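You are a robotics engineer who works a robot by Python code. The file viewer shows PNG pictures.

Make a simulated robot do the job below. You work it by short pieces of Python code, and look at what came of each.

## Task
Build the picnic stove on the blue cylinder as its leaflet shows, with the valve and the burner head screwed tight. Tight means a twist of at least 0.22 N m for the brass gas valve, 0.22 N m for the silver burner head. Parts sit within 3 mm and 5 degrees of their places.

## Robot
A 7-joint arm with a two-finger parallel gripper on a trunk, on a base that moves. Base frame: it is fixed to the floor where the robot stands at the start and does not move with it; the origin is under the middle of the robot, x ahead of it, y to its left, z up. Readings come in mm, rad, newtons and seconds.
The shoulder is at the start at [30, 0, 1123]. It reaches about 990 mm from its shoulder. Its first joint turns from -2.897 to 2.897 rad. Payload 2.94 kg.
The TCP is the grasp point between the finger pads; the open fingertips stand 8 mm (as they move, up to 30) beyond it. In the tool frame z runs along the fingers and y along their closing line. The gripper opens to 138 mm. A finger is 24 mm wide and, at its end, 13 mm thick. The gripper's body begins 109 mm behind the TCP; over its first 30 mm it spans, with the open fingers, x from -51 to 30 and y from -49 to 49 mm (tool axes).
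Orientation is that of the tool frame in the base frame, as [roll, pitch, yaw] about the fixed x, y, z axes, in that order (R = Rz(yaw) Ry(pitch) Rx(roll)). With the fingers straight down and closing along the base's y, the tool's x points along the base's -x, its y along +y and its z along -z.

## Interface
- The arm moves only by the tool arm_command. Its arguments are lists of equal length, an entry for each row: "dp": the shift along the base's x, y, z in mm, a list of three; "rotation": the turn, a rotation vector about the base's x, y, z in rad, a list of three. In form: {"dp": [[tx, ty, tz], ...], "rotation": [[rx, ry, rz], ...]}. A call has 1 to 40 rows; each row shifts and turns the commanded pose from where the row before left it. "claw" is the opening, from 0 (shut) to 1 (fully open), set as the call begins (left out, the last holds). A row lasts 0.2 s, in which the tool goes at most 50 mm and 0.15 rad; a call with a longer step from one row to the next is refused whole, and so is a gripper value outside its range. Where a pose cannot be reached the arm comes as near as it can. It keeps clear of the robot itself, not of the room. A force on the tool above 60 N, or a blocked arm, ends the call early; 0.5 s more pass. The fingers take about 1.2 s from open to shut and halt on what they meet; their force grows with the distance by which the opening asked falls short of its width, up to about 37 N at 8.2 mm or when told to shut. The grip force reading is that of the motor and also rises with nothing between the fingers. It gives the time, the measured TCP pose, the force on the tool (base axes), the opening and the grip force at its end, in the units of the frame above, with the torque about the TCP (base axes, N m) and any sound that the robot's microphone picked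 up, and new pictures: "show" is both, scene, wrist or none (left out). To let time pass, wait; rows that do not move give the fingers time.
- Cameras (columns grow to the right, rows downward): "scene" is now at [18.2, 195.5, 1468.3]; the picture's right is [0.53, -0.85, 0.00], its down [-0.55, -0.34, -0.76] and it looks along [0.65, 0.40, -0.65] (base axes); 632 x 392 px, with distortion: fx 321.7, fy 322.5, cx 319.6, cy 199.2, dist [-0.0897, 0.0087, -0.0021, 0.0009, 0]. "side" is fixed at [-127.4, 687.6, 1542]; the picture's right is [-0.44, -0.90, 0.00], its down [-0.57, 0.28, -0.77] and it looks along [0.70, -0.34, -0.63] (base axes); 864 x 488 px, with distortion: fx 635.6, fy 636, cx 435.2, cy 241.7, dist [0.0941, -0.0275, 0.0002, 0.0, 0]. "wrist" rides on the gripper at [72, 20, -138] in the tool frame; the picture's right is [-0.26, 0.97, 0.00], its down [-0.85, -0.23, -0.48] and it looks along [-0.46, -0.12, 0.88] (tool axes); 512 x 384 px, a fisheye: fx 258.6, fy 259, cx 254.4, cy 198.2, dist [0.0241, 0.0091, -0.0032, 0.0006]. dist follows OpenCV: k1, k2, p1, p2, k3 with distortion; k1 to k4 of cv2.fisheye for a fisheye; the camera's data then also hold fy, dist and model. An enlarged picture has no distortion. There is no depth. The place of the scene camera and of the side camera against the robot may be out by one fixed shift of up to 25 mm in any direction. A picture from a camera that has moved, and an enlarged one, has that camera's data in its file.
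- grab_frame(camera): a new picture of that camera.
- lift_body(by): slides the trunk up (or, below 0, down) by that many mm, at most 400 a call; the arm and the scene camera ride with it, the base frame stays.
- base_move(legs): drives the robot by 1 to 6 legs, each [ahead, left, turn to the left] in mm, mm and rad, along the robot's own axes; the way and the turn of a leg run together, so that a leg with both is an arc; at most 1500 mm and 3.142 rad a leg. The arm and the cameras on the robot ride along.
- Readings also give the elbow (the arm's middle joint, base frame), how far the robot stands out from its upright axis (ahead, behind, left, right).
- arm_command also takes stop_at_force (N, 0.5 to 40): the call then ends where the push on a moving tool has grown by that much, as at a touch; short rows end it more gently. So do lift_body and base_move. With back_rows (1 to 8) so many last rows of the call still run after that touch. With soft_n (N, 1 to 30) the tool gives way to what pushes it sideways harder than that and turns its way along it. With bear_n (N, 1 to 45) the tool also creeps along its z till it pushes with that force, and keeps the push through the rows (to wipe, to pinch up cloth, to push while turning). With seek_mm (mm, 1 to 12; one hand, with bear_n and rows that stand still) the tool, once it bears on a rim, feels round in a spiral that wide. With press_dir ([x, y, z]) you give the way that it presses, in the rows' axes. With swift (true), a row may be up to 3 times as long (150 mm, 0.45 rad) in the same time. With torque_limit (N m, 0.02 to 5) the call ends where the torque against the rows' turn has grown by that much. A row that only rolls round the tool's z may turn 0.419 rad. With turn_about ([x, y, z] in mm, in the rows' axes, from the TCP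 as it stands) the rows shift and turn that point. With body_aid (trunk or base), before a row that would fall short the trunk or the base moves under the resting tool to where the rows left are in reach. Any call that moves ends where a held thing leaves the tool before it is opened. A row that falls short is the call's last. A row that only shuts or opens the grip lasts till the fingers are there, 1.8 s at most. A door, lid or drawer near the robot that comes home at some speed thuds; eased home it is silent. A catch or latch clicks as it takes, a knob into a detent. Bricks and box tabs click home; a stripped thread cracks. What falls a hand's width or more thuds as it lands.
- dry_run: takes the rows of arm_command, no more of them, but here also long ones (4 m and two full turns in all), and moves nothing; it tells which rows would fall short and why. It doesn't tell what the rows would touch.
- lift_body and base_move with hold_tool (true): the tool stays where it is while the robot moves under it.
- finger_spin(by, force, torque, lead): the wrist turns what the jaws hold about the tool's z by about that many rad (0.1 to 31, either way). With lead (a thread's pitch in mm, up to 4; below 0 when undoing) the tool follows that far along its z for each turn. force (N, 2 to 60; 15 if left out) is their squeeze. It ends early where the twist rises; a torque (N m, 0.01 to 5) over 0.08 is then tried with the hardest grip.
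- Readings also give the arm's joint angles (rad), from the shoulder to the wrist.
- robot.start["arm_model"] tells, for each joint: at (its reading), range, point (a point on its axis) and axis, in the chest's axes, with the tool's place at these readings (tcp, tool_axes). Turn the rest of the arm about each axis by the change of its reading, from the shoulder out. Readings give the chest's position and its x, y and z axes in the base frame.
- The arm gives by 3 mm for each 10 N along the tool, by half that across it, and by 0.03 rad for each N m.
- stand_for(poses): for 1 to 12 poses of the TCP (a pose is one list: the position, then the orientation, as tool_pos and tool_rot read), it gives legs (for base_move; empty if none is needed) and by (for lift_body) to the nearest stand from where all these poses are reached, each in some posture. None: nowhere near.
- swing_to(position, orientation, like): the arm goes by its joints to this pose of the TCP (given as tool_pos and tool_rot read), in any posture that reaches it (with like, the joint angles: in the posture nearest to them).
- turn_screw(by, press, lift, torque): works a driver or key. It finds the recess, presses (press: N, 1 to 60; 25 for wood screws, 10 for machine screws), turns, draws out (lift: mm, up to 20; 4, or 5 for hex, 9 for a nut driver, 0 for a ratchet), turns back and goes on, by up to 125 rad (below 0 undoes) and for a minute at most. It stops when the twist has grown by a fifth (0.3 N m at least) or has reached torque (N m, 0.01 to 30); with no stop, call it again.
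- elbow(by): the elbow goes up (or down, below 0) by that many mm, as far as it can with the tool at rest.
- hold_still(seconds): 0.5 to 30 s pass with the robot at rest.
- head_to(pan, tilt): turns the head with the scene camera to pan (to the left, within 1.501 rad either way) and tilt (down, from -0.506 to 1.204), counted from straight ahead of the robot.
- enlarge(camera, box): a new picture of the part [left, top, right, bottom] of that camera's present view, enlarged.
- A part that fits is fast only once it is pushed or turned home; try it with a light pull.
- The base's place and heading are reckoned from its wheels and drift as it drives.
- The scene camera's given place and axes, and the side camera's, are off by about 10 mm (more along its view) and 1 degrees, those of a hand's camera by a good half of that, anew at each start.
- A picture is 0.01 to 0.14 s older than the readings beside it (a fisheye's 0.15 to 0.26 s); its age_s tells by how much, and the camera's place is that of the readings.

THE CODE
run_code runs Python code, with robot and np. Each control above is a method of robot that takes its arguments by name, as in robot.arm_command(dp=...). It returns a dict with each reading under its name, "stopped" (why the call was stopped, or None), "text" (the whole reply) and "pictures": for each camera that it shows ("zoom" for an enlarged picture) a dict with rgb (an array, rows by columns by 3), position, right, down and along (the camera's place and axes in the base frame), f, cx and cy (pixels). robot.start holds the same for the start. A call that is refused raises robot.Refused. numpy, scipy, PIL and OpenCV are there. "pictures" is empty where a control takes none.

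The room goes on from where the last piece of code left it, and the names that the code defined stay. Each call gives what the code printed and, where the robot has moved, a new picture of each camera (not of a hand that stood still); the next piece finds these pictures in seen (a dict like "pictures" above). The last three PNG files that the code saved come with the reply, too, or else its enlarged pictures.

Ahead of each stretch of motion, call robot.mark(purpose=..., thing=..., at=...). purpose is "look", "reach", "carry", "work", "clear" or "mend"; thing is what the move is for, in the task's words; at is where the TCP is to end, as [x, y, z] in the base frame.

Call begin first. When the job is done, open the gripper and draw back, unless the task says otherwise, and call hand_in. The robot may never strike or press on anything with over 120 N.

Request:
begin()

```text
The code runs in /workdir/runs/start0.
clock: 0.0
tool_pos: [189.5, 299.3, 1222.0]
tool_rot: [-3.142, 0.0, 3.141]
force: [-0.5, 0.0, 0.0]
moment: [0.01, 0.0, 0.01]
finger_gap: 138.2
grip_force: 0.0
joint angles: [-1.182, -0.131, -0.091, 1.773, -0.012, 1.497, 1.093]
elbow: [24.0, -13.5, 1486.5]
trunk travel left (down, up): [-344.0, 110.0]
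robot x, y, heading: [2.4, -0.2, -0.0]
stands out: [283.0, 283.0, 391.0, 283.0]
chest position: [-1.4, -0.8, 1123.1]
chest axes: [[1.0, 0.0, 0.0], [0.0, 1.0, 0.0], [0.0, 0.0, 1.0]]
head pan, tilt: [0.553, 0.703]
at 0 s; pictures: scene, wrist, side
```

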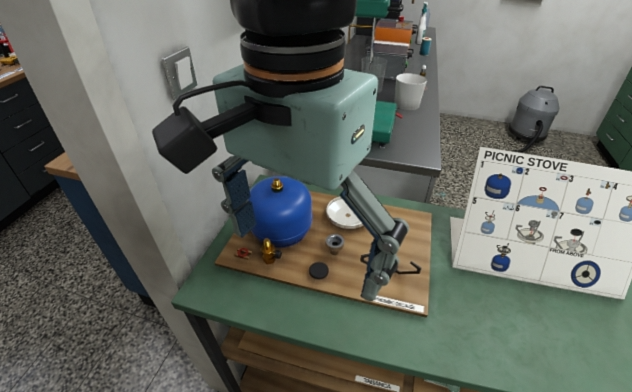

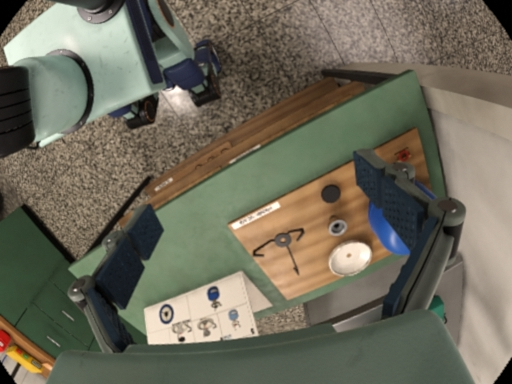

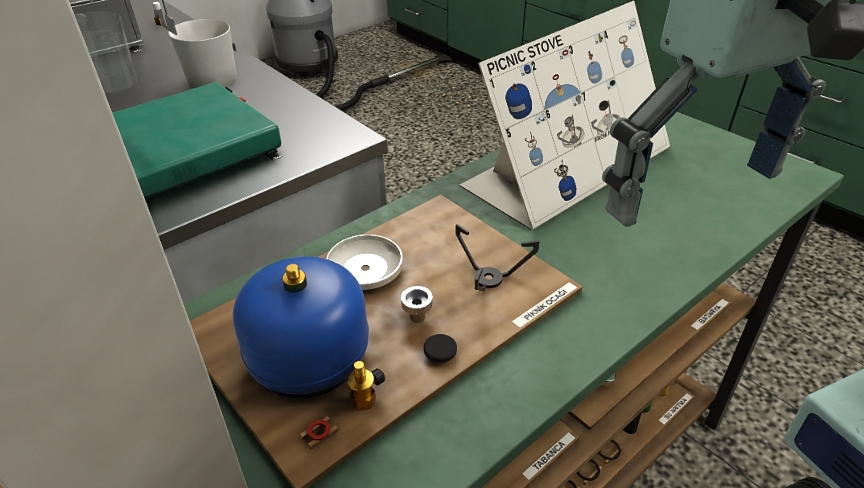

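```python
from PIL import Image
import cv2
def sv(r,name,key='zoom'):
    p=r['pictures'][key]
    Image.fromarray(p['rgb']).save(name); return p
r=robot.enlarge(camera='scene',box=[445,140,632,305]); p=sv(r,'a.png'); print(r['text'], p['rgb'].shape)
r=robot.enlarge(camera='side',box=[470,0,690,230]); sv(r,'b.png')
r=robot.enlarge(camera='side',box=[220,200,590,470]); sv(r,'c.png')
print(robot.start.keys()); print(robot.start['arm_model'])
```

```text
2.13 times; it has an f, cx and cy of its own (389, 632, 3)
dict_keys(['stopped', 'text', 'clock', 'tool_pos', 'tool_rot', 'force', 'moment', 'finger_gap', 'grip_force', 'joint angles', 'elbow', 'trunk travel left (down, up)', 'robot x, y, heading', 'stands out', 'chest position', 'chest axes', 'head pan, tilt', 'pictures', 'arm_model'])
{'at': [-1.18159, -0.13107, -0.09041, 1.77395, -0.01187, 1.49837, 1.09275], 'range': [[-2.86234, 2.86234], [-1.46608, 2.05949], [-2.56563, 2.56563], [0.03491, 2.56563], [-2.86234, 2.86234], [-2.00713, 2.00713], [-3.00197, 3.00197]], 'point': [[30.0, 0.0, -140.0], [30.0, 0.0, 0.0], [24.6, -13.1, 107.1], [27.8, -13.5, 361.4], [80.7, 87.7, 387.4], [189.9, 298.5, 370.1], [189.9, 298.5, 300.1]], 'axis': [[0.0, 0.0, -1.0], [-0.9252, 0.3794, 0.0], [-0.0496, -0.121, 0.9914], [-0.8875, 0.4607, 0.0118], [0.4588, 0.8856, -0.0724], [-0.8879, 0.46, 0.0], [0.0, 0.0, -1.0]], 'slides': [False, False, False, False, False, False, False], 'tcp': [189.9, 298.5, 98.1], 'tool_axes': [[-1.0, 0.0, 0.0], [0.0, 1.0, 0.0], [0.0, 0.0, -1.0]]}
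at 0 s; pictures: a.png, b.png, c.png
```

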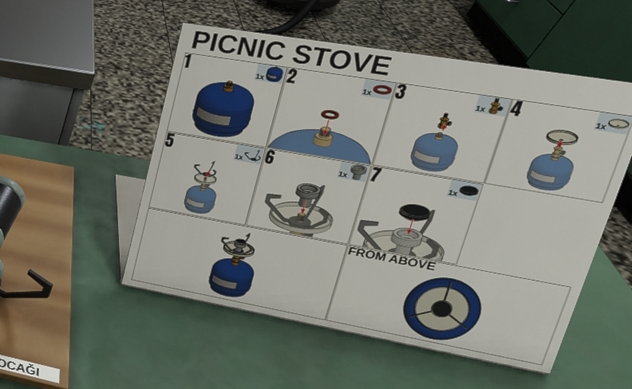

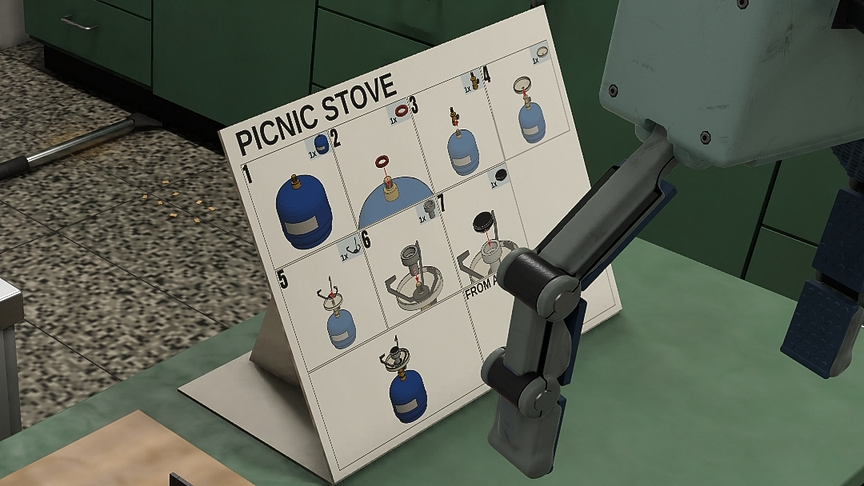

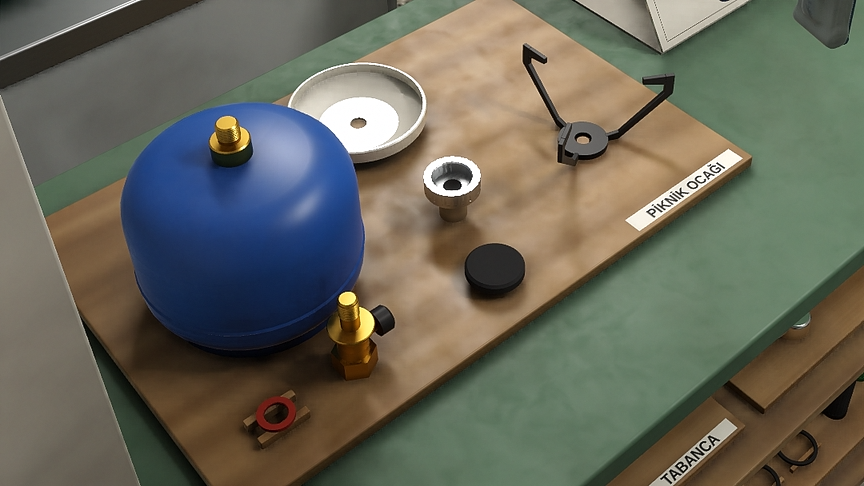

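```python
def Z(cam,box,name=None):
    r=robot.enlarge(camera=cam,box=box); p=r['pictures']['zoom']
    if name: Image.fromarray(p['rgb']).save(name)
    return p
def mont(ims,name,cols=2):
    h=max(i.shape[0] for i in ims); w=max(i.shape[1] for i in ims)
    rows=(len(ims)+cols-1)//cols
    M=np.zeros((h*rows,w*cols,3),np.uint8)
    for k,i in enumerate(ims):
        M[(k//cols)*h:(k//cols)*h+i.shape[0],(k%cols)*w:(k%cols)*w+i.shape[1]]=i
    Image.fromarray(M).save(name)
mont([Z('scene',b)['rgb'] for b in ([475,158,562,212],[560,168,632,226],[465,200,552,252],[530,208,620,262],[470,236,550,280],[545,248,625,296])],'a.png')
mont([Z('side',b)['rgb'] for b in ([495,50,595,125],[570,25,660,95],[510,100,620,175],[535,145,620,210])],'b.png')
```

```text
at 0 s; pictures: a.png, b.png
```

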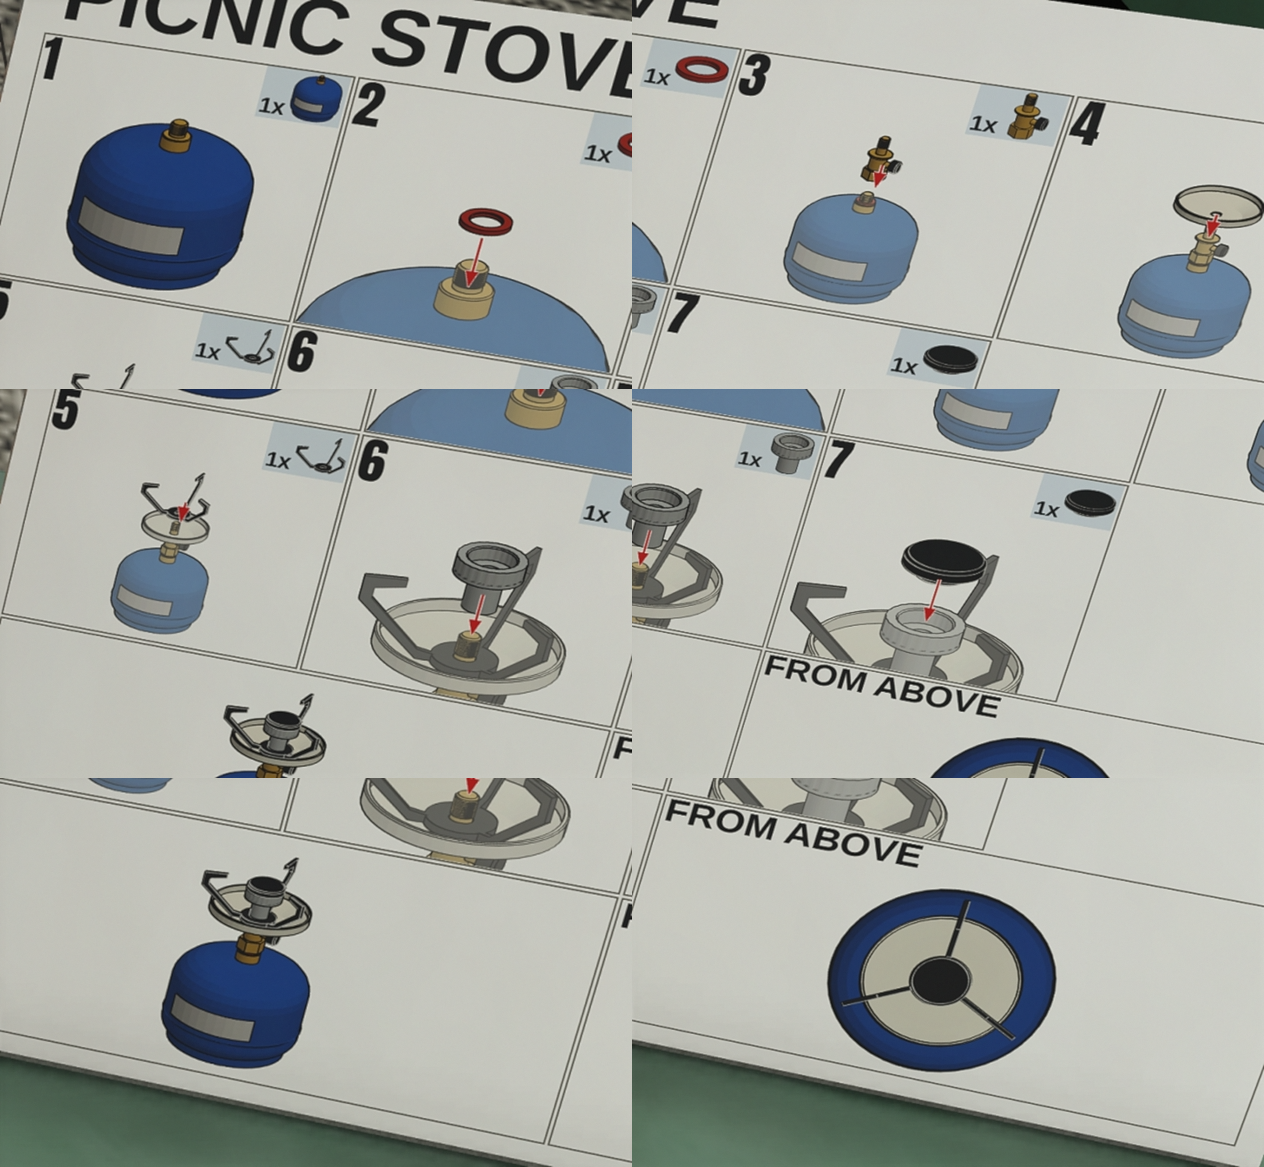

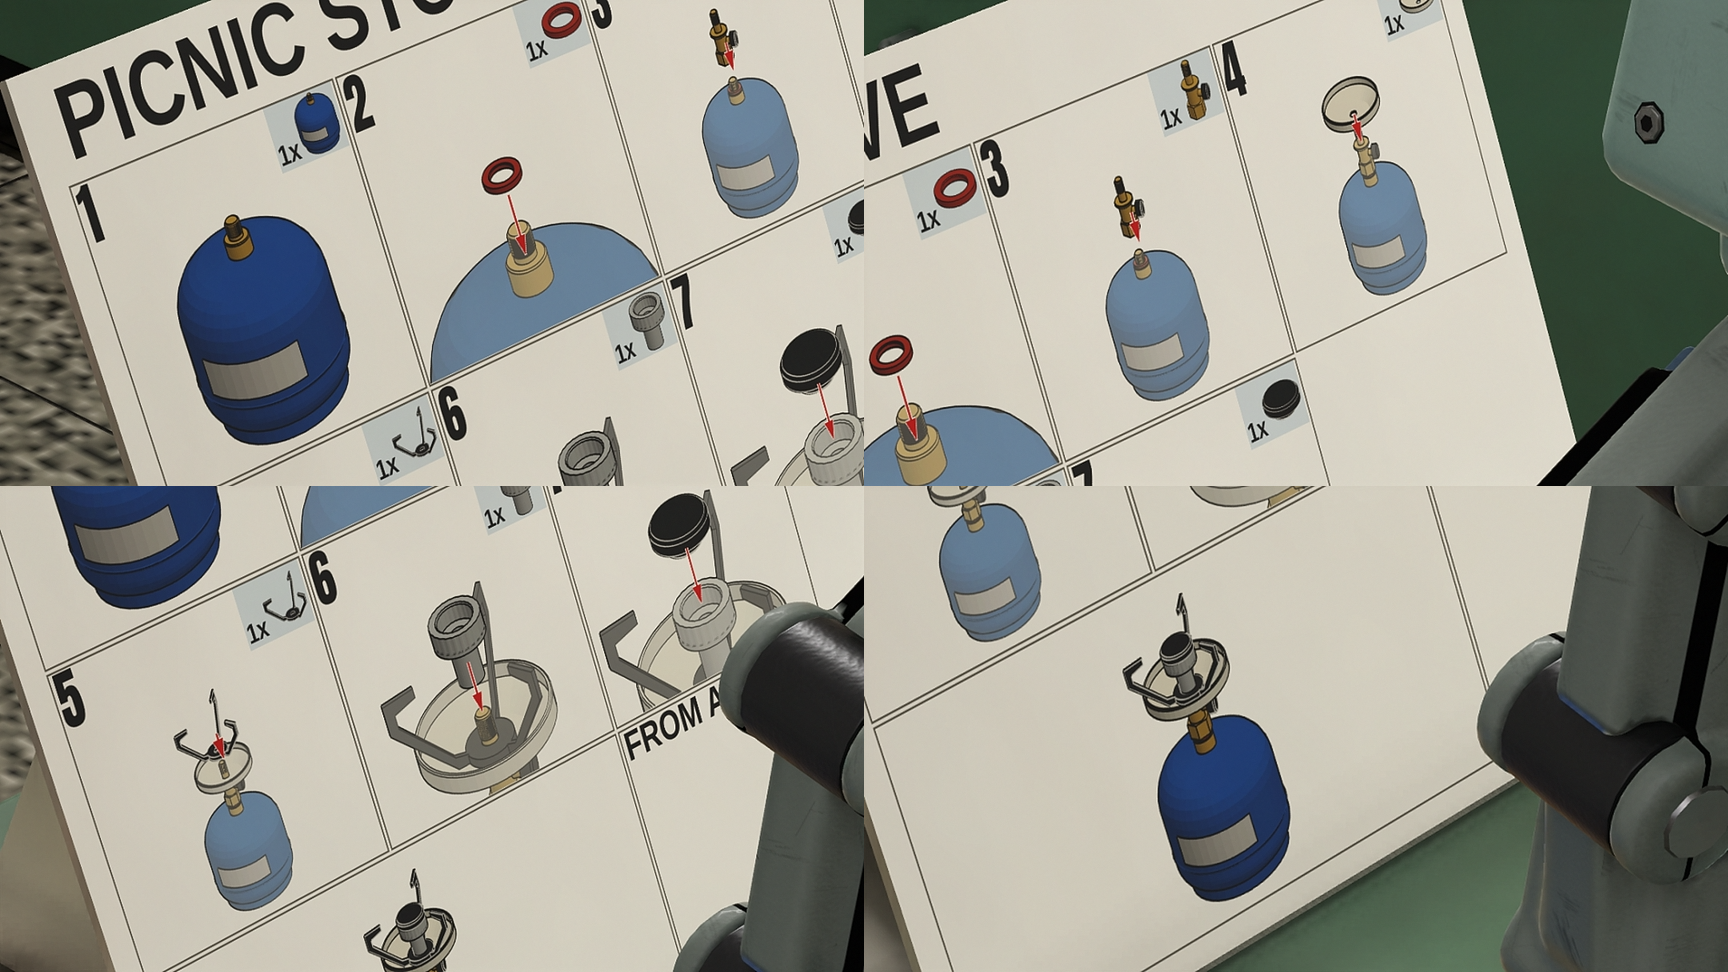

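```python
def ZC(cam,c,w):
    H={'scene':392/632,'side':488/864,'wrist':384/512}[cam]
    return Z(cam,[c[0]-w/2,c[1]-w*H/2,c[0]+w/2,c[1]+w*H/2])
S={}
for n,c in dict(stud=(294,278),wash=(319,431),valve=(364,385),dish=(365,262),sup=(497,260),burn=(425,322)).items():
    S[n]=ZC('side',c,144)
mont([S[n]['rgb'] for n in ('stud','wash','valve','dish')],'a.png')
mont([S[n]['rgb'] for n in ('sup','burn')],'b.png')
C={}
for n,c in dict(stud=(278,195),wash=(257,252),burn=(328,255),dish=(342,213),sup=(395,262)).items():
    C[n]=ZC('scene',c,105)
mont([C[n]['rgb'] for n in C],'c.png')
print({k:v for k,v in S['stud'].items() if k!='rgb'})
print({k:v for k,v in robot.start['pictures']['wrist'].items() if k!='rgb'})
print([S[n]['rgb'].shape for n in S],[C[n]['rgb'].shape for n in C])
```

```text
{'position': array([-127.4,  687.6, 1542. ]), 'right': array([-0.4363, -0.8998,  0.    ]), 'down': array([-0.5687,  0.2758, -0.7749]), 'along': array([ 0.6972, -0.3381, -0.6321]), 'f': 3809.1, 'cx': 1271.4, 'cy': 26.3, 'age_s': 0.025}
{'position': array([ 119. ,  319. , 1359.4]), 'right': array([ 2.633e-01,  9.647e-01, -2.000e-04]), 'down': array([ 0.8493, -0.2317,  0.4744]), 'along': array([ 0.4575, -0.125 , -0.8803]), 'f': 258.6, 'cx': 254.4, 'cy': 198.2, 'fy': 259.0, 'dist': array([ 0.0241,  0.0091, -0.0032,  0.0006]), 'model': 'fisheye', 'age_s': 0.223}
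[(486, 864, 3), (486, 864, 3), (486, 864, 3), (486, 864, 3), (486, 864, 3), (486, 864, 3)] [(389, 632, 3), (389, 632, 3), (389, 632, 3), (389, 632, 3), (389, 632, 3)]
at 0 s; pictures: a.png, b.png, c.png
```

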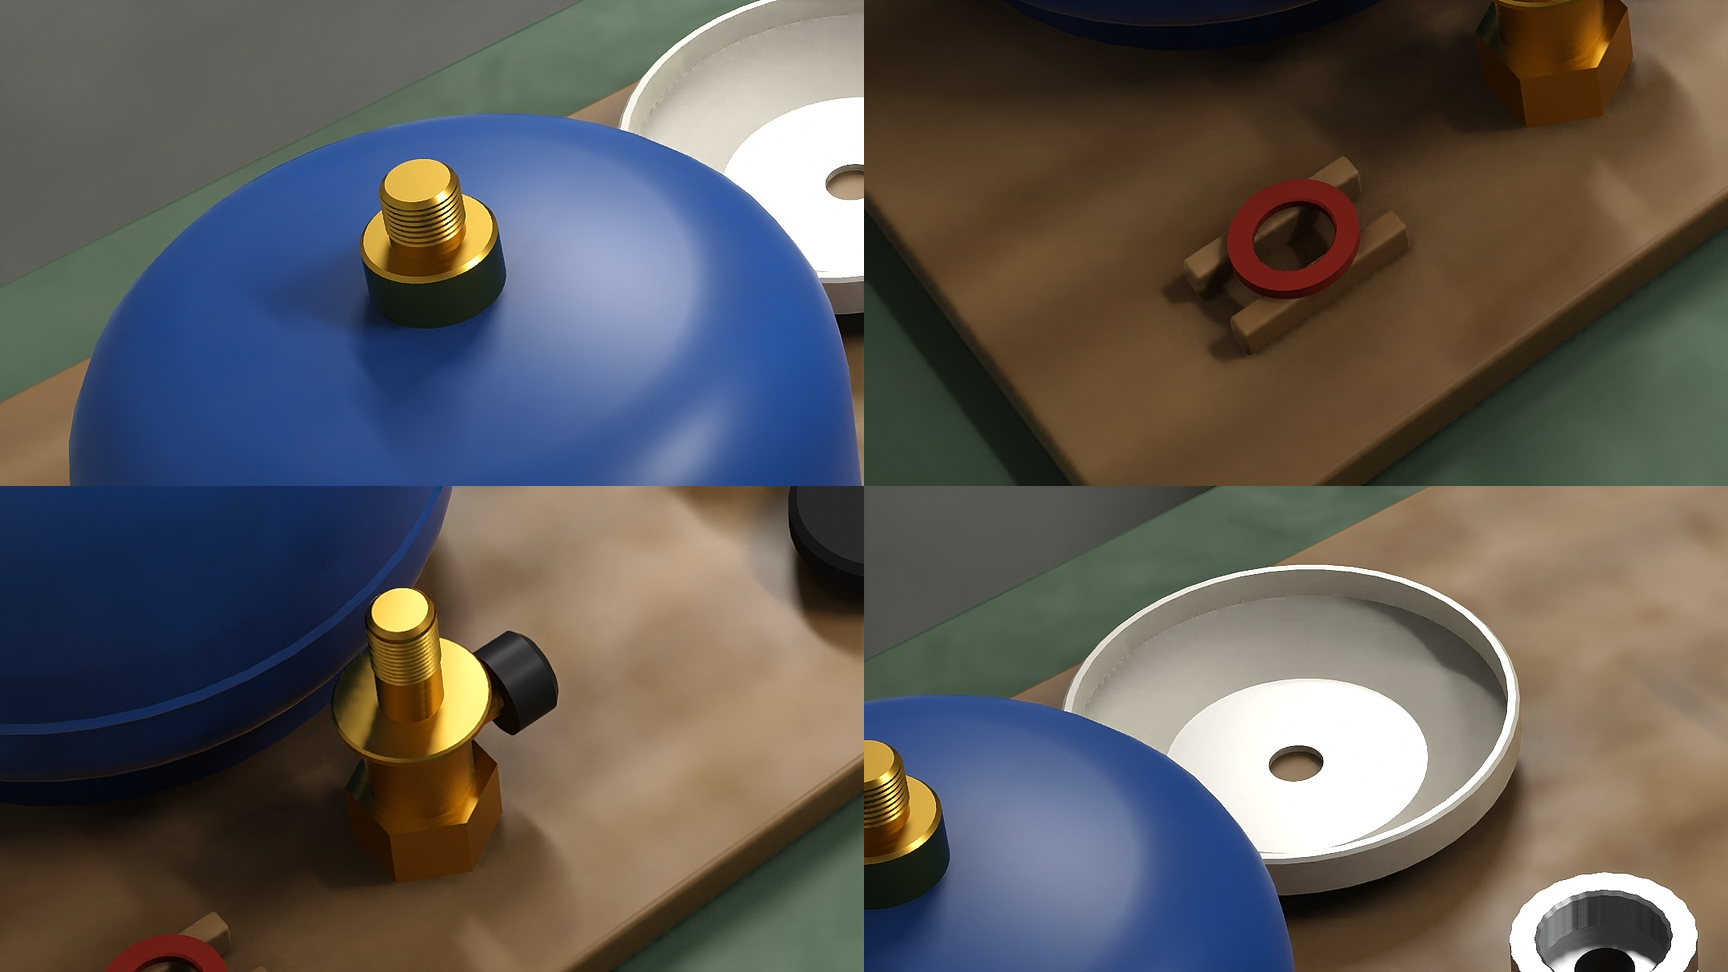

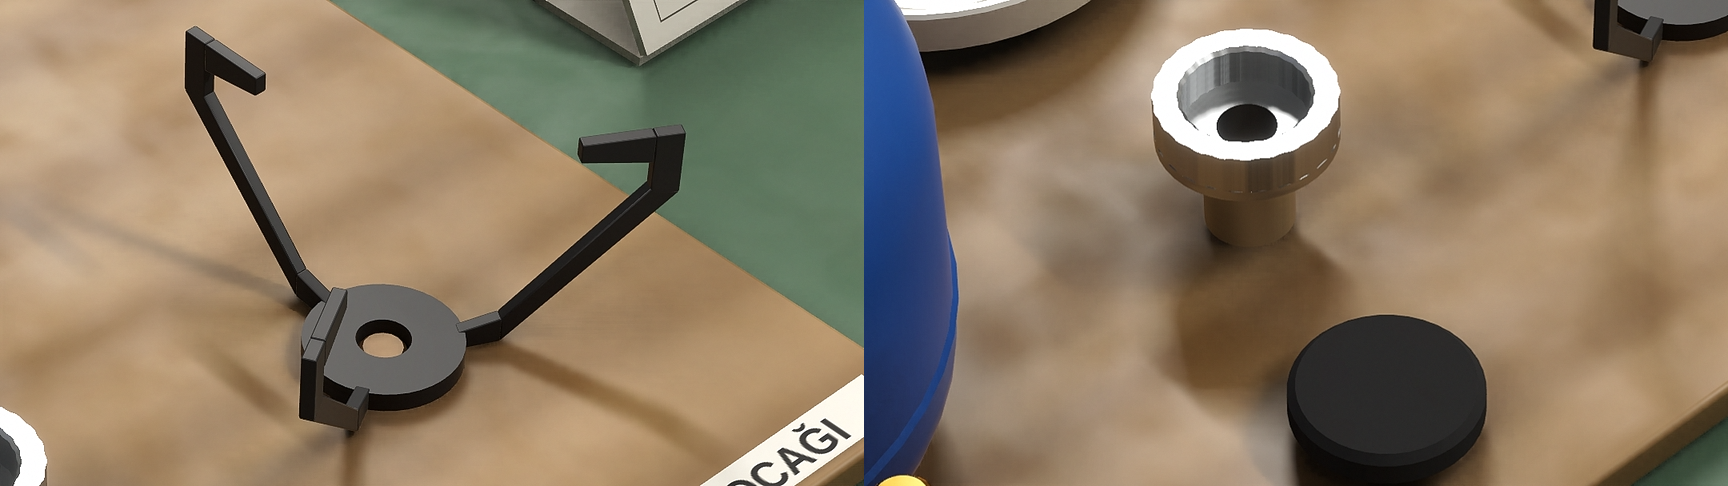

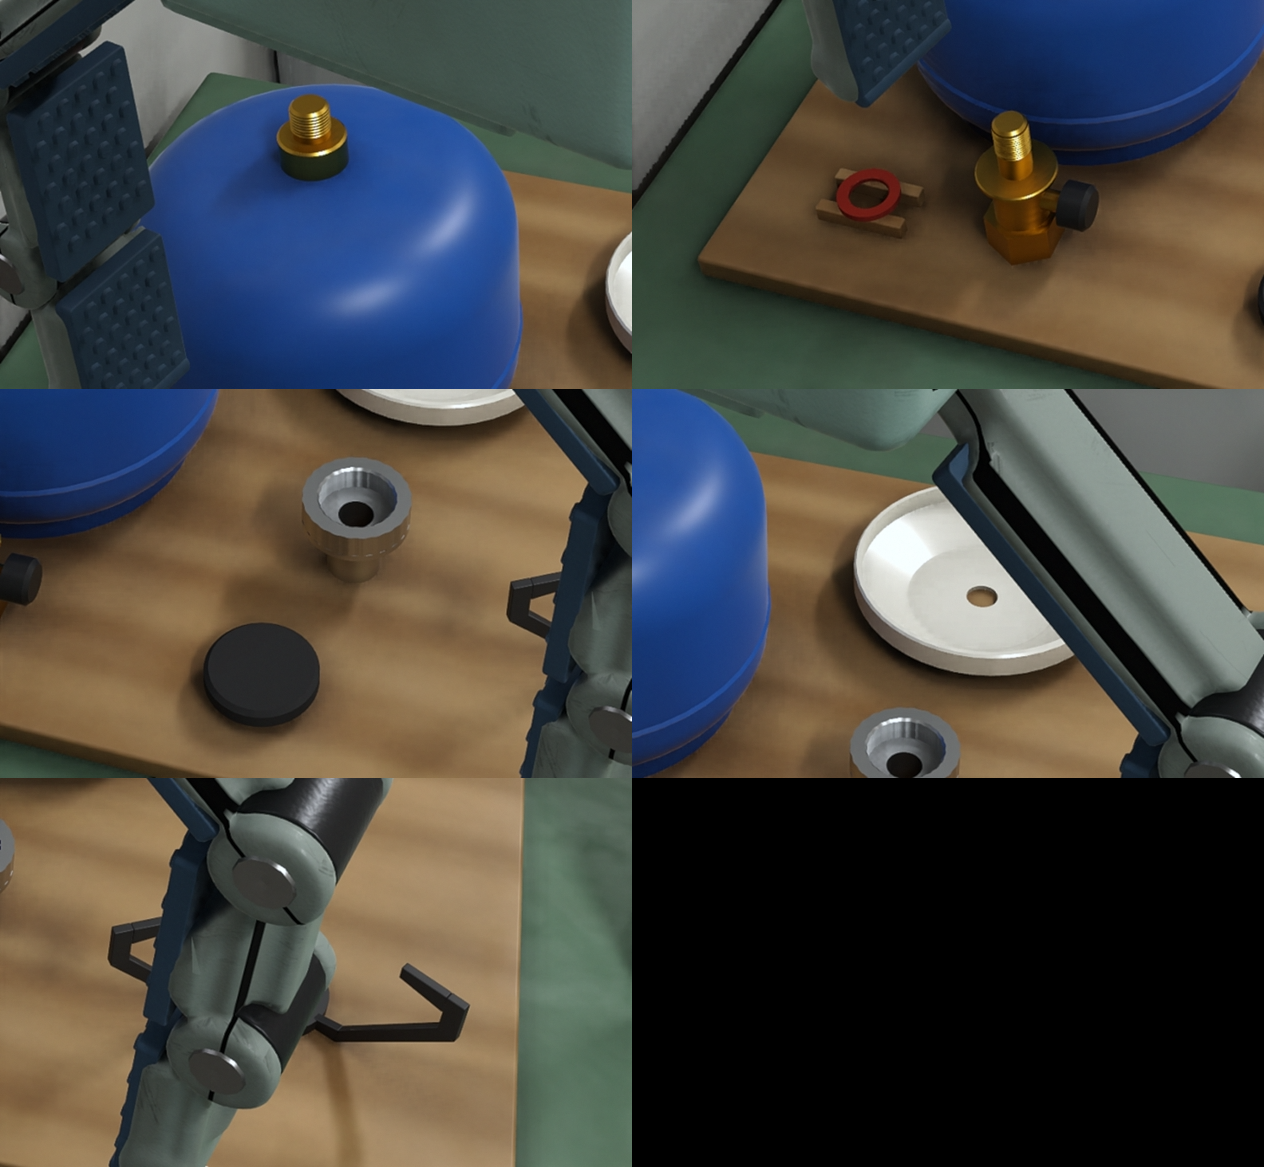

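```python
W={}
for n,c in dict(wash=(400,160),burn=(335,210),dish=(350,255),sup=(280,245)).items():
    W[n]=ZC('wrist',c,85)
mont([W[n]['rgb'] for n in W],'a.png')
print([W[n]['rgb'].shape for n in W]);print({k:v for k,v in W['wash'].items() if k!='rgb'})
def ray(p,u,v):
    if 'dist' in p and p['dist'] is not None:
        K=np.array([[p['f'],0,p['cx']],[0,p.get('fy',p['f']),p['cy']],[0,0,1.]])
        pt=np.array([[[u,v]]],float)
        x,y=(cv2.fisheye.undistortPoints(pt,K,np.array(p['dist'],float)) if p.get('model')=='fisheye' else cv2.undistortPoints(pt,K,np.array(p['dist'],float)))[0,0]
    else: x,y=(u-p['cx'])/p['f'],(v-p['cy'])/p['f']
    d=p['right']*x+p['down']*y+p['along']; return np.array(p['position'],float),d/np.linalg.norm(d)
def tri(*rs):
    A=np.zeros((3,3));b=np.zeros(3)
    for o,d in rs:
        M=np.eye(3)-np.outer(d,d);A+=M;b+=M@o
    X=np.linalg.solve(A,b)
    return X.round(1),[round(float(np.linalg.norm(np.cross(X-o,d))),1) for o,d in rs]
def onz(r,z):
    o,d=r; return o+d*(z-o[2])/d[2]
print('stud',tri(ray(S['stud'],419,179),ray(C['stud'],309,105)))
print('wash',tri(ray(S['wash'],1293-864,234),ray(C['wash'],868-632,191)))
print('valve',tri(ray(S['valve'],400,609-486),ray(C['wash'],1010-632,122)))
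print('dish',tri(ray(S['dish'],1296-864,763-486),ray(C['dish'],982-632,596-389)))
print('burn',tri(ray(S['burn'],1246-864,93),ray(C['burn'],357,497-389)))
print('cap',tri(ray(S['burn'],1387-864,383),ray(C['burn'],261,667-389)))
```

```text
[(512, 512, 3), (512, 512, 3), (512, 512, 3), (512, 512, 3)]
{'position': array([ 119. ,  319. , 1359.4]), 'right': array([ 2.633e-01,  9.647e-01, -2.000e-04]), 'down': array([ 0.8493, -0.2317,  0.4744]), 'along': array([ 0.4575, -0.125 , -0.8803]), 'f': 1071.9, 'cx': -450.0, 'cy': 448.5, 'age_s': 0.223}
stud (array([ 470. ,  590. , 1026.3]), [1.9, 1.9])
wash (array([346.5, 614.6, 878. ]), [1.2, 1.2])
valve (array([368.6, 550.2, 937.1]), [0.3, 0.3])
dish (array([592.1, 460.4, 880. ]), [0.4, 0.4])
burn (array([465.1, 429.4, 915.3]), [0.2, 0.2])
cap (array([392.2, 428.7, 888.8]), [1.1, 1.1])
at 0 s; pictures: a.png
```

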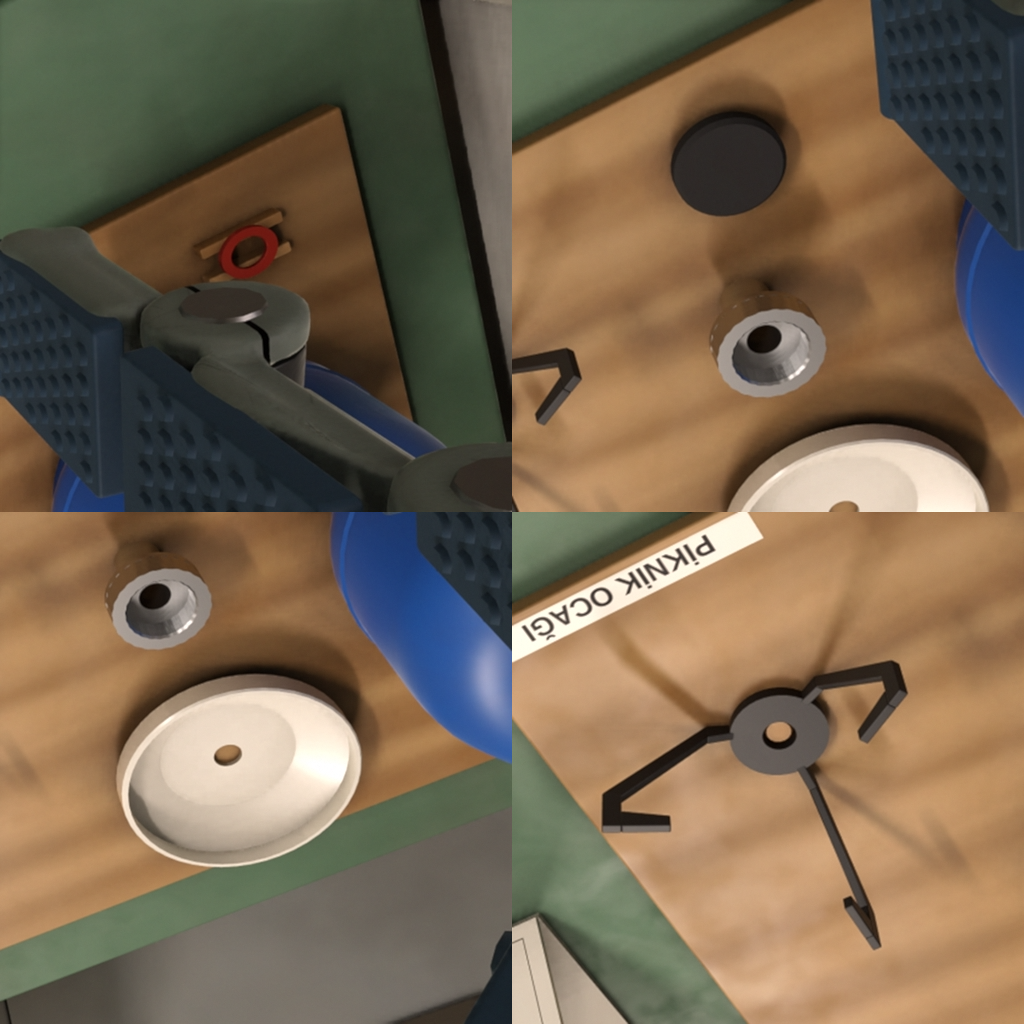

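```python
obs={
'wash':[ray(S['wash'],1293-864,234),ray(C['wash'],868-632,191),ray(W['wash'],249,253)],
'dish':[ray(S['dish'],1296-864,763-486),ray(C['dish'],982-632,596-389),ray(W['dish'],228,755-512)],
'burn':[ray(S['burn'],1246-864,93),ray(C['burn'],357,497-389),ray(W['burn'],771-512,352)],
'cap':[ray(S['burn'],1387-864,383),ray(C['burn'],261,667-389),ray(W['burn'],729-512,168)],
'sup':[ray(S['sup'],383,338),None,ray(W['sup'],780-512,735-512)]}
for k,o in obs.items():
    print(k,tri(*[x for x in o if x]),'side+wrist',tri(o[0],o[2]), 'scene+wrist',tri(o[1],o[2]) if o[1] else None)
P=robot.start['pictures']
for k in P: print(k,{a:b for a,b in P[k].items() if a!='rgb'})
# board corners
for uv in [(581,288),(443,196),(298,486),(188,322)]: print('board',onz(ray(P['side'],*uv),872).round())
for uv in [(171,303),(215,262),(429,314),(431,213)]: print('scene',onz(ray(P['scene'],*uv),866).round())
for uv in [(414,70),(447,200),(70,266)]: print('wrist table',onz(ray(P['wrist'],*uv),860).round())
Z('scene',[0,0,316,392],'a.png');Z('wrist',[280,0,512,384],'b.png')
```

```text
wash (array([357.3, 611.7, 864.4]), [2.4, 11.8, 13.1]) side+wrist (array([371.7, 610.7, 842.1]), [1.0, 1.0]) scene+wrist (array([ 281.4,  517.9, 1011.7]), [8.2, 8.2])
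dish (array([600.2, 454.5, 872. ]), [3.2, 9.1, 11.9]) side+wrist (array([626.5, 449.2, 847. ]), [1.4, 1.4]) scene+wrist (array([493.7, 415.1, 980.1]), [0.2, 0.2])
burn (array([471.6, 423.5, 908.7]), [3.0, 8.5, 11.1]) side+wrist (array([491.5, 417.4, 886. ]), [0.7, 0.7]) scene+wrist (array([ 397.3,  393. , 1002.2]), [1.7, 1.7])
cap (array([399.2, 422.8, 881.5]), [3.3, 9.0, 11.4]) side+wrist (array([416.4, 416.4, 857.3]), [0.6, 0.6]) scene+wrist (array([342.6, 394.3, 974.8]), [4.2, 4.2])
sup (array([508.6, 285.2, 862.4]), [0.3, 0.3]) side+wrist (array([508.6, 285.2, 862.4]), [0.3, 0.3]) scene+wrist None
scene {'position': array([  18.2,  195.5, 1468.3]), 'right': array([ 0.525 , -0.8511,  0.    ]), 'down': array([-0.5508, -0.3398, -0.7623]), 'along': array([ 0.6488,  0.4002, -0.6472]), 'f': 321.7, 'cx': 319.6, 'cy': 199.2, 'fy': 322.5, 'dist': array([-0.0897,  0.0087, -0.0021,  0.0009,  0.    ]), 'model': 'radial', 'age_s': 0.048}
wrist {'position': array([ 119. ,  319. , 1359.4]), 'right': array([ 2.633e-01,  9.647e-01, -2.000e-04]), 'down': array([ 0.8493, -0.2317,  0.4744]), 'along': array([ 0.4575, -0.125 , -0.8803]), 'f': 258.6, 'cx': 254.4, 'cy': 198.2, 'fy': 259.0, 'dist': array([ 0.0241,  0.0091, -0.0032,  0.0006]), 'model': 'fisheye', 'age_s': 0.223}
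side {'position': array([-127.4,  687.6, 1542. ]), 'right': array([-0.4363, -0.8998,  0.    ]), 'down': array([-0.5687,  0.2758, -0.7749]), 'along': array([ 0.6972, -0.3381, -0.6321]), 'f': 635.6, 'cx': 435.2, 'cy': 241.7, 'fy': 636.0, 'dist': array([ 0.0941, -0.0275,  0.0002,  0.    ,  0.    ]), 'model': 'radial', 'age_s': 0.025}
board [414. 178. 872.]
board [724. 259. 872.]
board [289. 657. 872.]
board [603. 725. 872.]
scene [162. 659. 866.]
scene [295. 659. 866.]
scene [429. 183. 866.]
scene [734. 273. 866.]
wrist table [177. 642. 860.]
wrist table [519. 742. 860.]
wrist table [ 462. -393.  860.]
at 0 s; pictures: a.png, b.png
```

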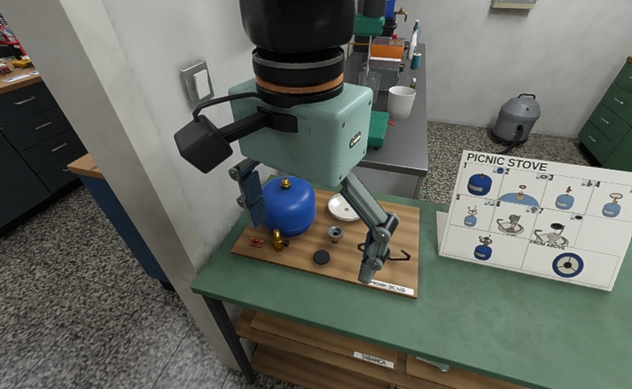

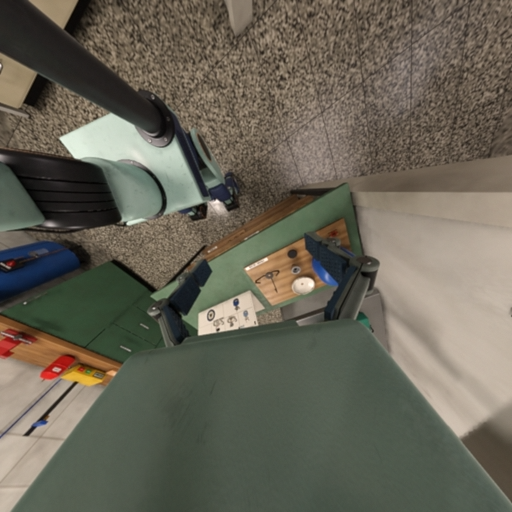

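```python
G={}
G['s1']=ZC('side',(625,190),144);G['s2']=ZC('side',(775,145),144)
G['c1']=ZC('scene',(238,212),105);G['c2']=ZC('scene',(378,275),105)
G['w1']=ZC('wrist',(375,178),85);G['w2']=ZC('wrist',(140,235),85)
mont([G['s1']['rgb'],G['s2']['rgb'],G['c1']['rgb'],G['c2']['rgb']],'a.png')
mont([G['w1']['rgb'],G['w2']['rgb'],Z('wrist',[60,0,260,160])['rgb'],Z('wrist',[290,20,490,170])['rgb']],'b.png')
pi=np.pi
poses=[[350,605,870,pi,0,pi+0.26-pi/2],[475,585,1030,pi,0,pi],[475,585,1190,pi,0,pi],[610,450,880,pi,0,pi],[500,285,880,pi,0,pi]]
print(robot.stand_for(poses=poses)['text'])
```

```text
legs: [[0.0, 300.0, 0.0]]
by: 100.0
at 0 s; pictures: scene, wrist, side, a.png, b.png
```

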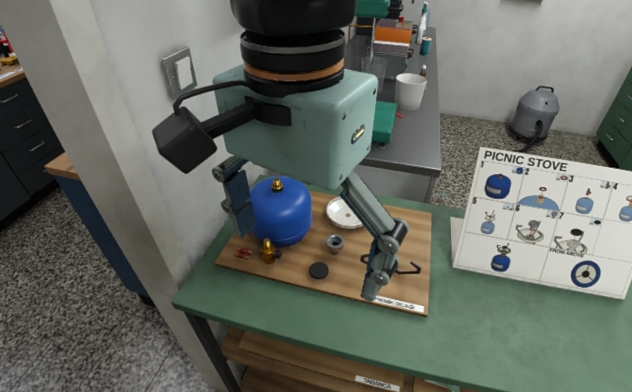

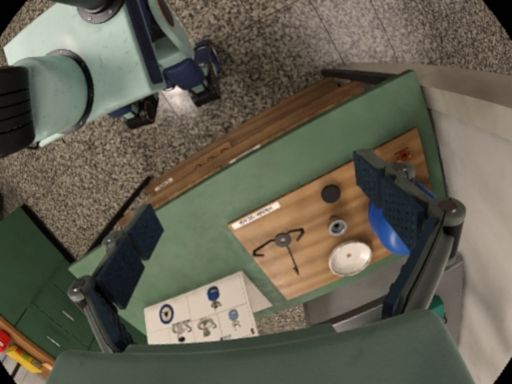

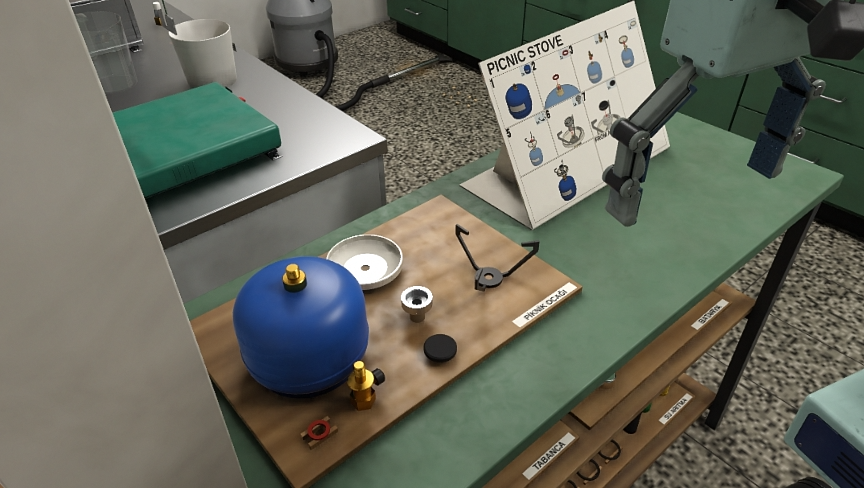

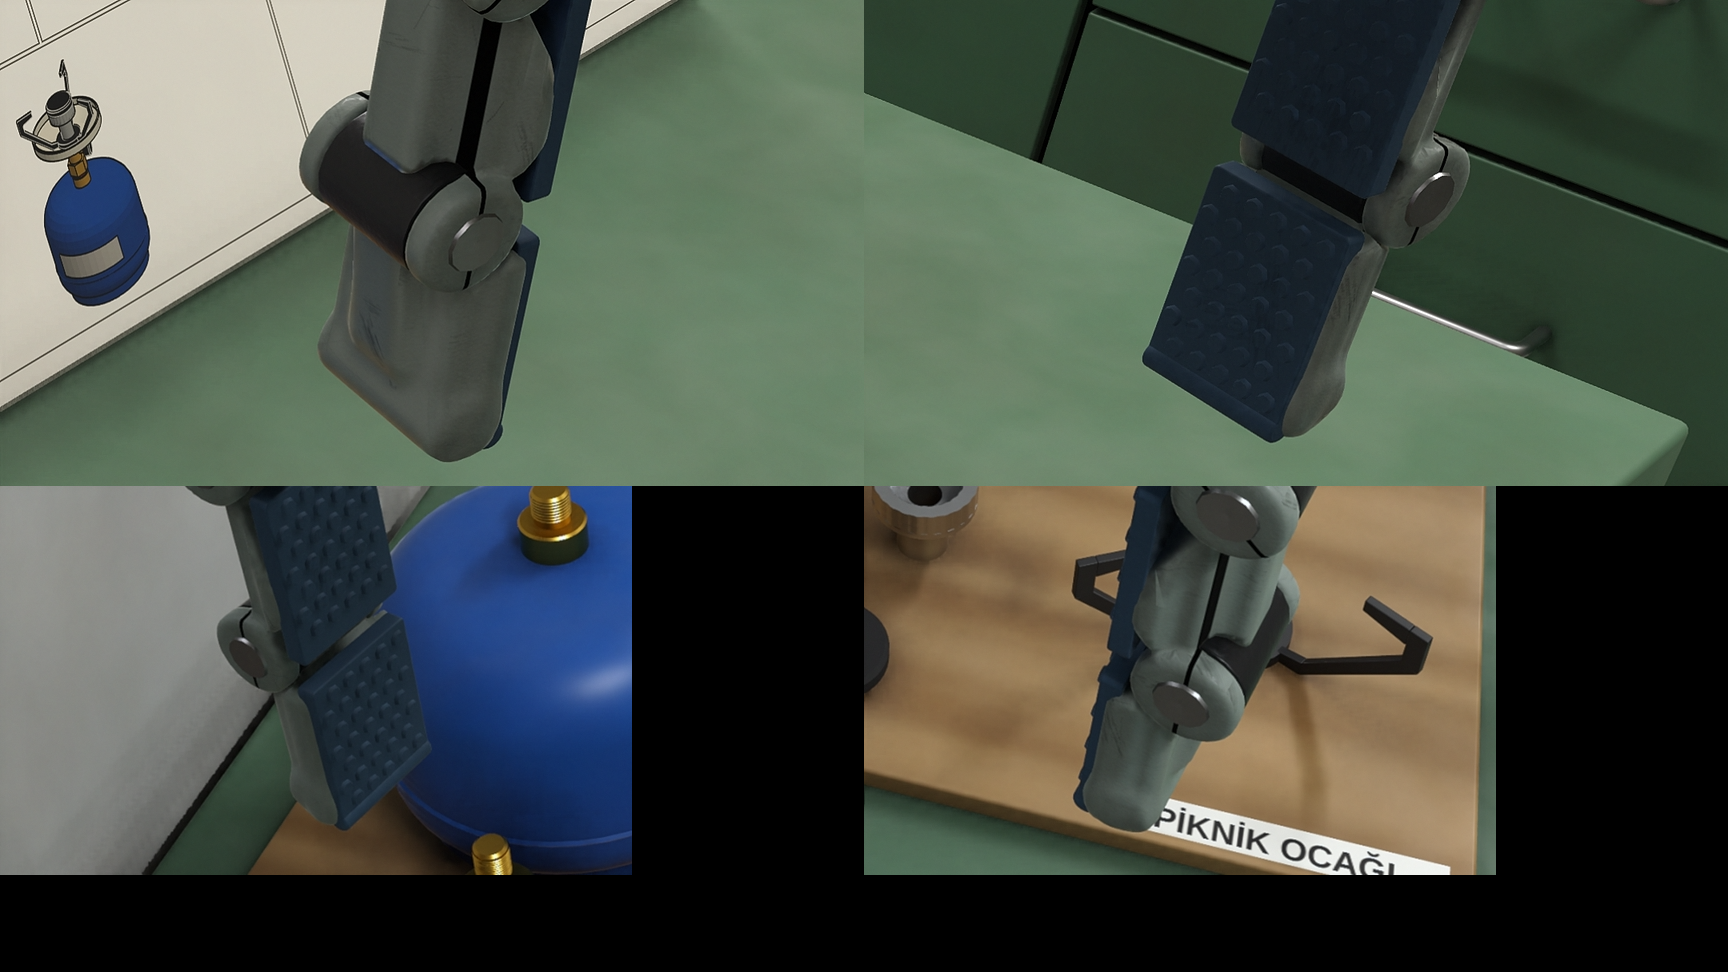

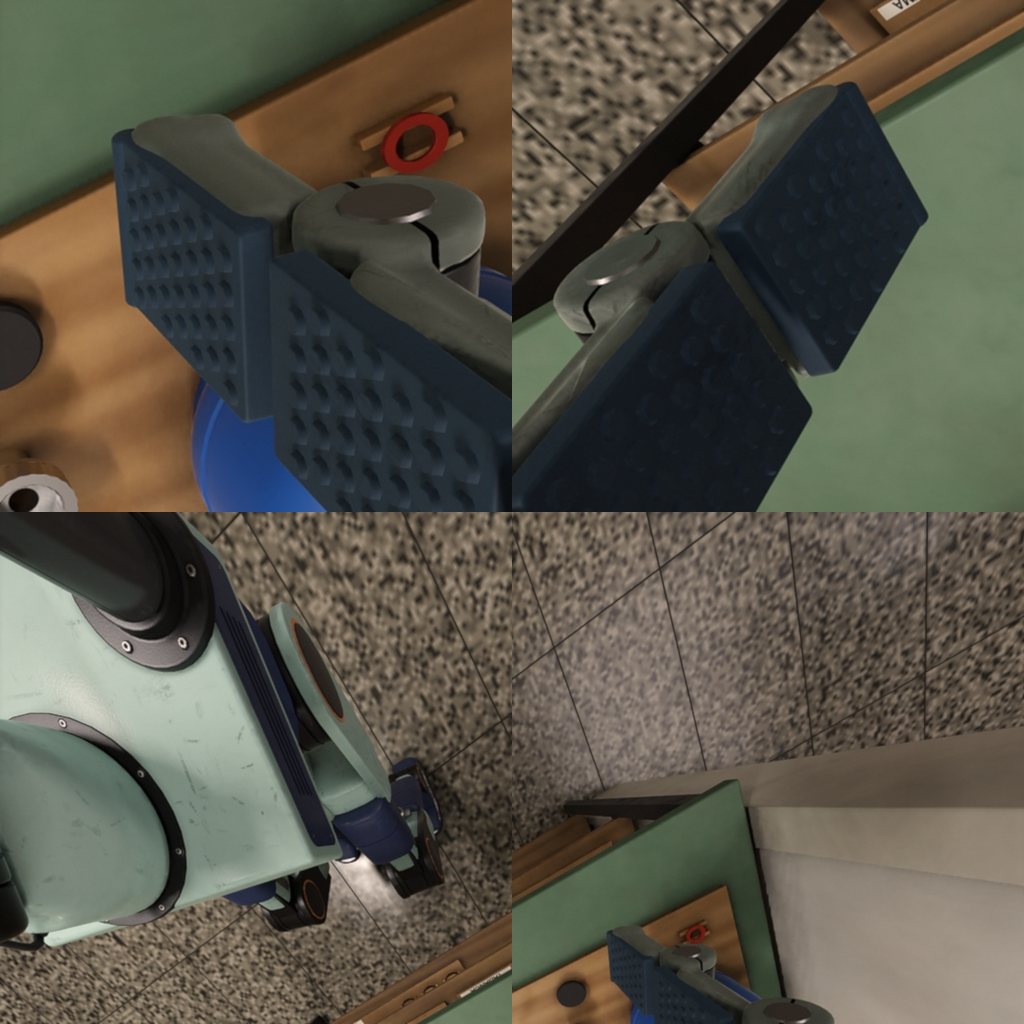

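```python
from scipy.spatial.transform import Rotation as Rot
from scipy.optimize import least_squares
def Rm(p): return np.array([p['right'],p['down'],p['along']],float).T
def RT(r): return Rot.from_euler('xyz',r['tool_rot']).as_matrix()
st=robot.start; T0=np.array(st['tool_pos']);R0=RT(st)
tip=lambda sx,sy: T0+R0@np.array([sx*11.5,sy*69.1,8])
O=[('side',G['s2'],409,441,tip(1,-1)),('side',G['s2'],279,361,tip(-1,-1)),('side',G['s1'],497,445,tip(1,1)),
('scene',G['c1'],343,343,tip(1,1)),('scene',G['c1'],431,264,tip(-1,1)),('scene',G['c2'],214,320,tip(1,-1)),
('wrist',G['w1'],114,136,tip(1,1)),('wrist',G['w1'],127,303,tip(-1,1)),('wrist',G['w2'],340,83,tip(1,-1)),('wrist',G['w2'],416,217,tip(-1,-1))]
obs['stud']=[ray(S['stud'],419,179),ray(C['stud'],309,105),None]
obs['valve']=[ray(S['valve'],400,123),ray(C['wash'],378,122),None]
obs['bc']=[ray(P['side'],582,288),ray(P['scene'],428.5,312.5),ray(P['wrist'],228,224)]
obs['leaf']=[ray(P['side'],480,62),ray(P['scene'],481,148),None]
obs['tc']=[None,ray(P['scene'],171,303),ray(P['wrist'],414,70)]
obs['tc2']=[ray(P['side'],842,177),None,ray(P['wrist'],69,266)]
names=list(obs); cams=['side','scene','wrist']
def res(x):
    out=[]; sh=x[18:21]
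    def e(c,r,X,s):
        i=cams.index(c); o=r[0]+x[6*i:6*i+3]+(sh if i<2 else 0); d=Rot.from_rotvec(x[6*i+3:6*i+6]).apply(r[1])
        return np.cross(X-o,d)/s
    for c,p,u,v,X in O: out+=list(e(c,ray(p,u,v),X,0.8))
    for j,n in enumerate(names):
        for c,r in zip(cams,obs[n]):
            if r: out+=list(e(c,r,x[21+3*j:24+3*j],2 if n in('bc','leaf','tc','tc2') else 0.5))
    for i in range(3): out+=list(x[6*i:6*i+3]/(7 if i<2 else 4))+list(x[6*i+3:6*i+6]/(0.012 if i<2 else 0.007))
    return np.array(out+list(sh/12))
x0=np.r_[np.zeros(21),np.concatenate([tri(*[r for r in obs[n] if r])[0] for n in names])]
s=least_squares(res,x0);x=s.x
np.set_printoptions(suppress=True,precision=4,linewidth=150)
print(s.cost,x[:18].reshape(3,6),x[18:21])
for j,n in enumerate(names): print(n,x[21+3*j:24+3*j].round(1))
def wr(u,v,p=P['wrist']):
    r=ray(p,u,v); return r[0]+x[12:15],Rot.from_rotvec(x[15:18]).apply(r[1])
for uv,z in [((220,95),60),((197,106),60),((222,65),100),((135,128),60),((322,72),0),((178,84),450),((178,84),350),((426,88),850),((447,190),850),((365,85),650),((330,78),250)]: print(uv,onz(wr(*uv),z).round())
```

```text
14.52207616978309 [[ 6.6765  1.0067 -9.7689  0.0089 -0.0013  0.0035]
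 [-3.6338 -4.9036  5.9278  0.0007  0.0032 -0.0092]
 [-2.4677  2.251   1.92    0.0022  0.0013 -0.0013]] [  8.9418 -11.4524 -11.2884]
wash [366.9 611.  850.4]
dish [628.1 453.  841.6]
burn [494.3 421.5 879.7]
cap [417.8 421.  853.3]
sup [520.3 286.8 845. ]
stud [ 494.7  585.3 1000.6]
valve [390.3 545.5 909.1]
bc [444.6 164.6 835.2]
leaf [ 750.2  185.8 1084.2]
tc [179.7 674.7 817.4]
tc2 [ 447.1 -374.6  874.3]
(220, 95) [190. 128.  60.]
(197, 106) [208.  -1.  60.]
(222, 65) [ 52. 185. 100.]
(135, 128) [ 205. -370.   60.]
(322, 72) [207. 658.   0.]
(178, 84) [ 84.  56. 450.]
(178, 84) [ 80.  27. 350.]
(426, 88) [218. 681. 850.]
(447, 190) [494. 751. 850.]
(365, 85) [221. 614. 650.]
(330, 78) [222. 625. 250.]
at 0 s; pictures: none, as the robot has not moved
```

```python
mont([Z('wrist',[120,30,240,140])['rgb'],Z('wrist',[200,0,380,120])['rgb'],Z('side',[560,280,864,488])['rgb']],'a.png')
```

```text
at 0 s; pictures: a.png
```

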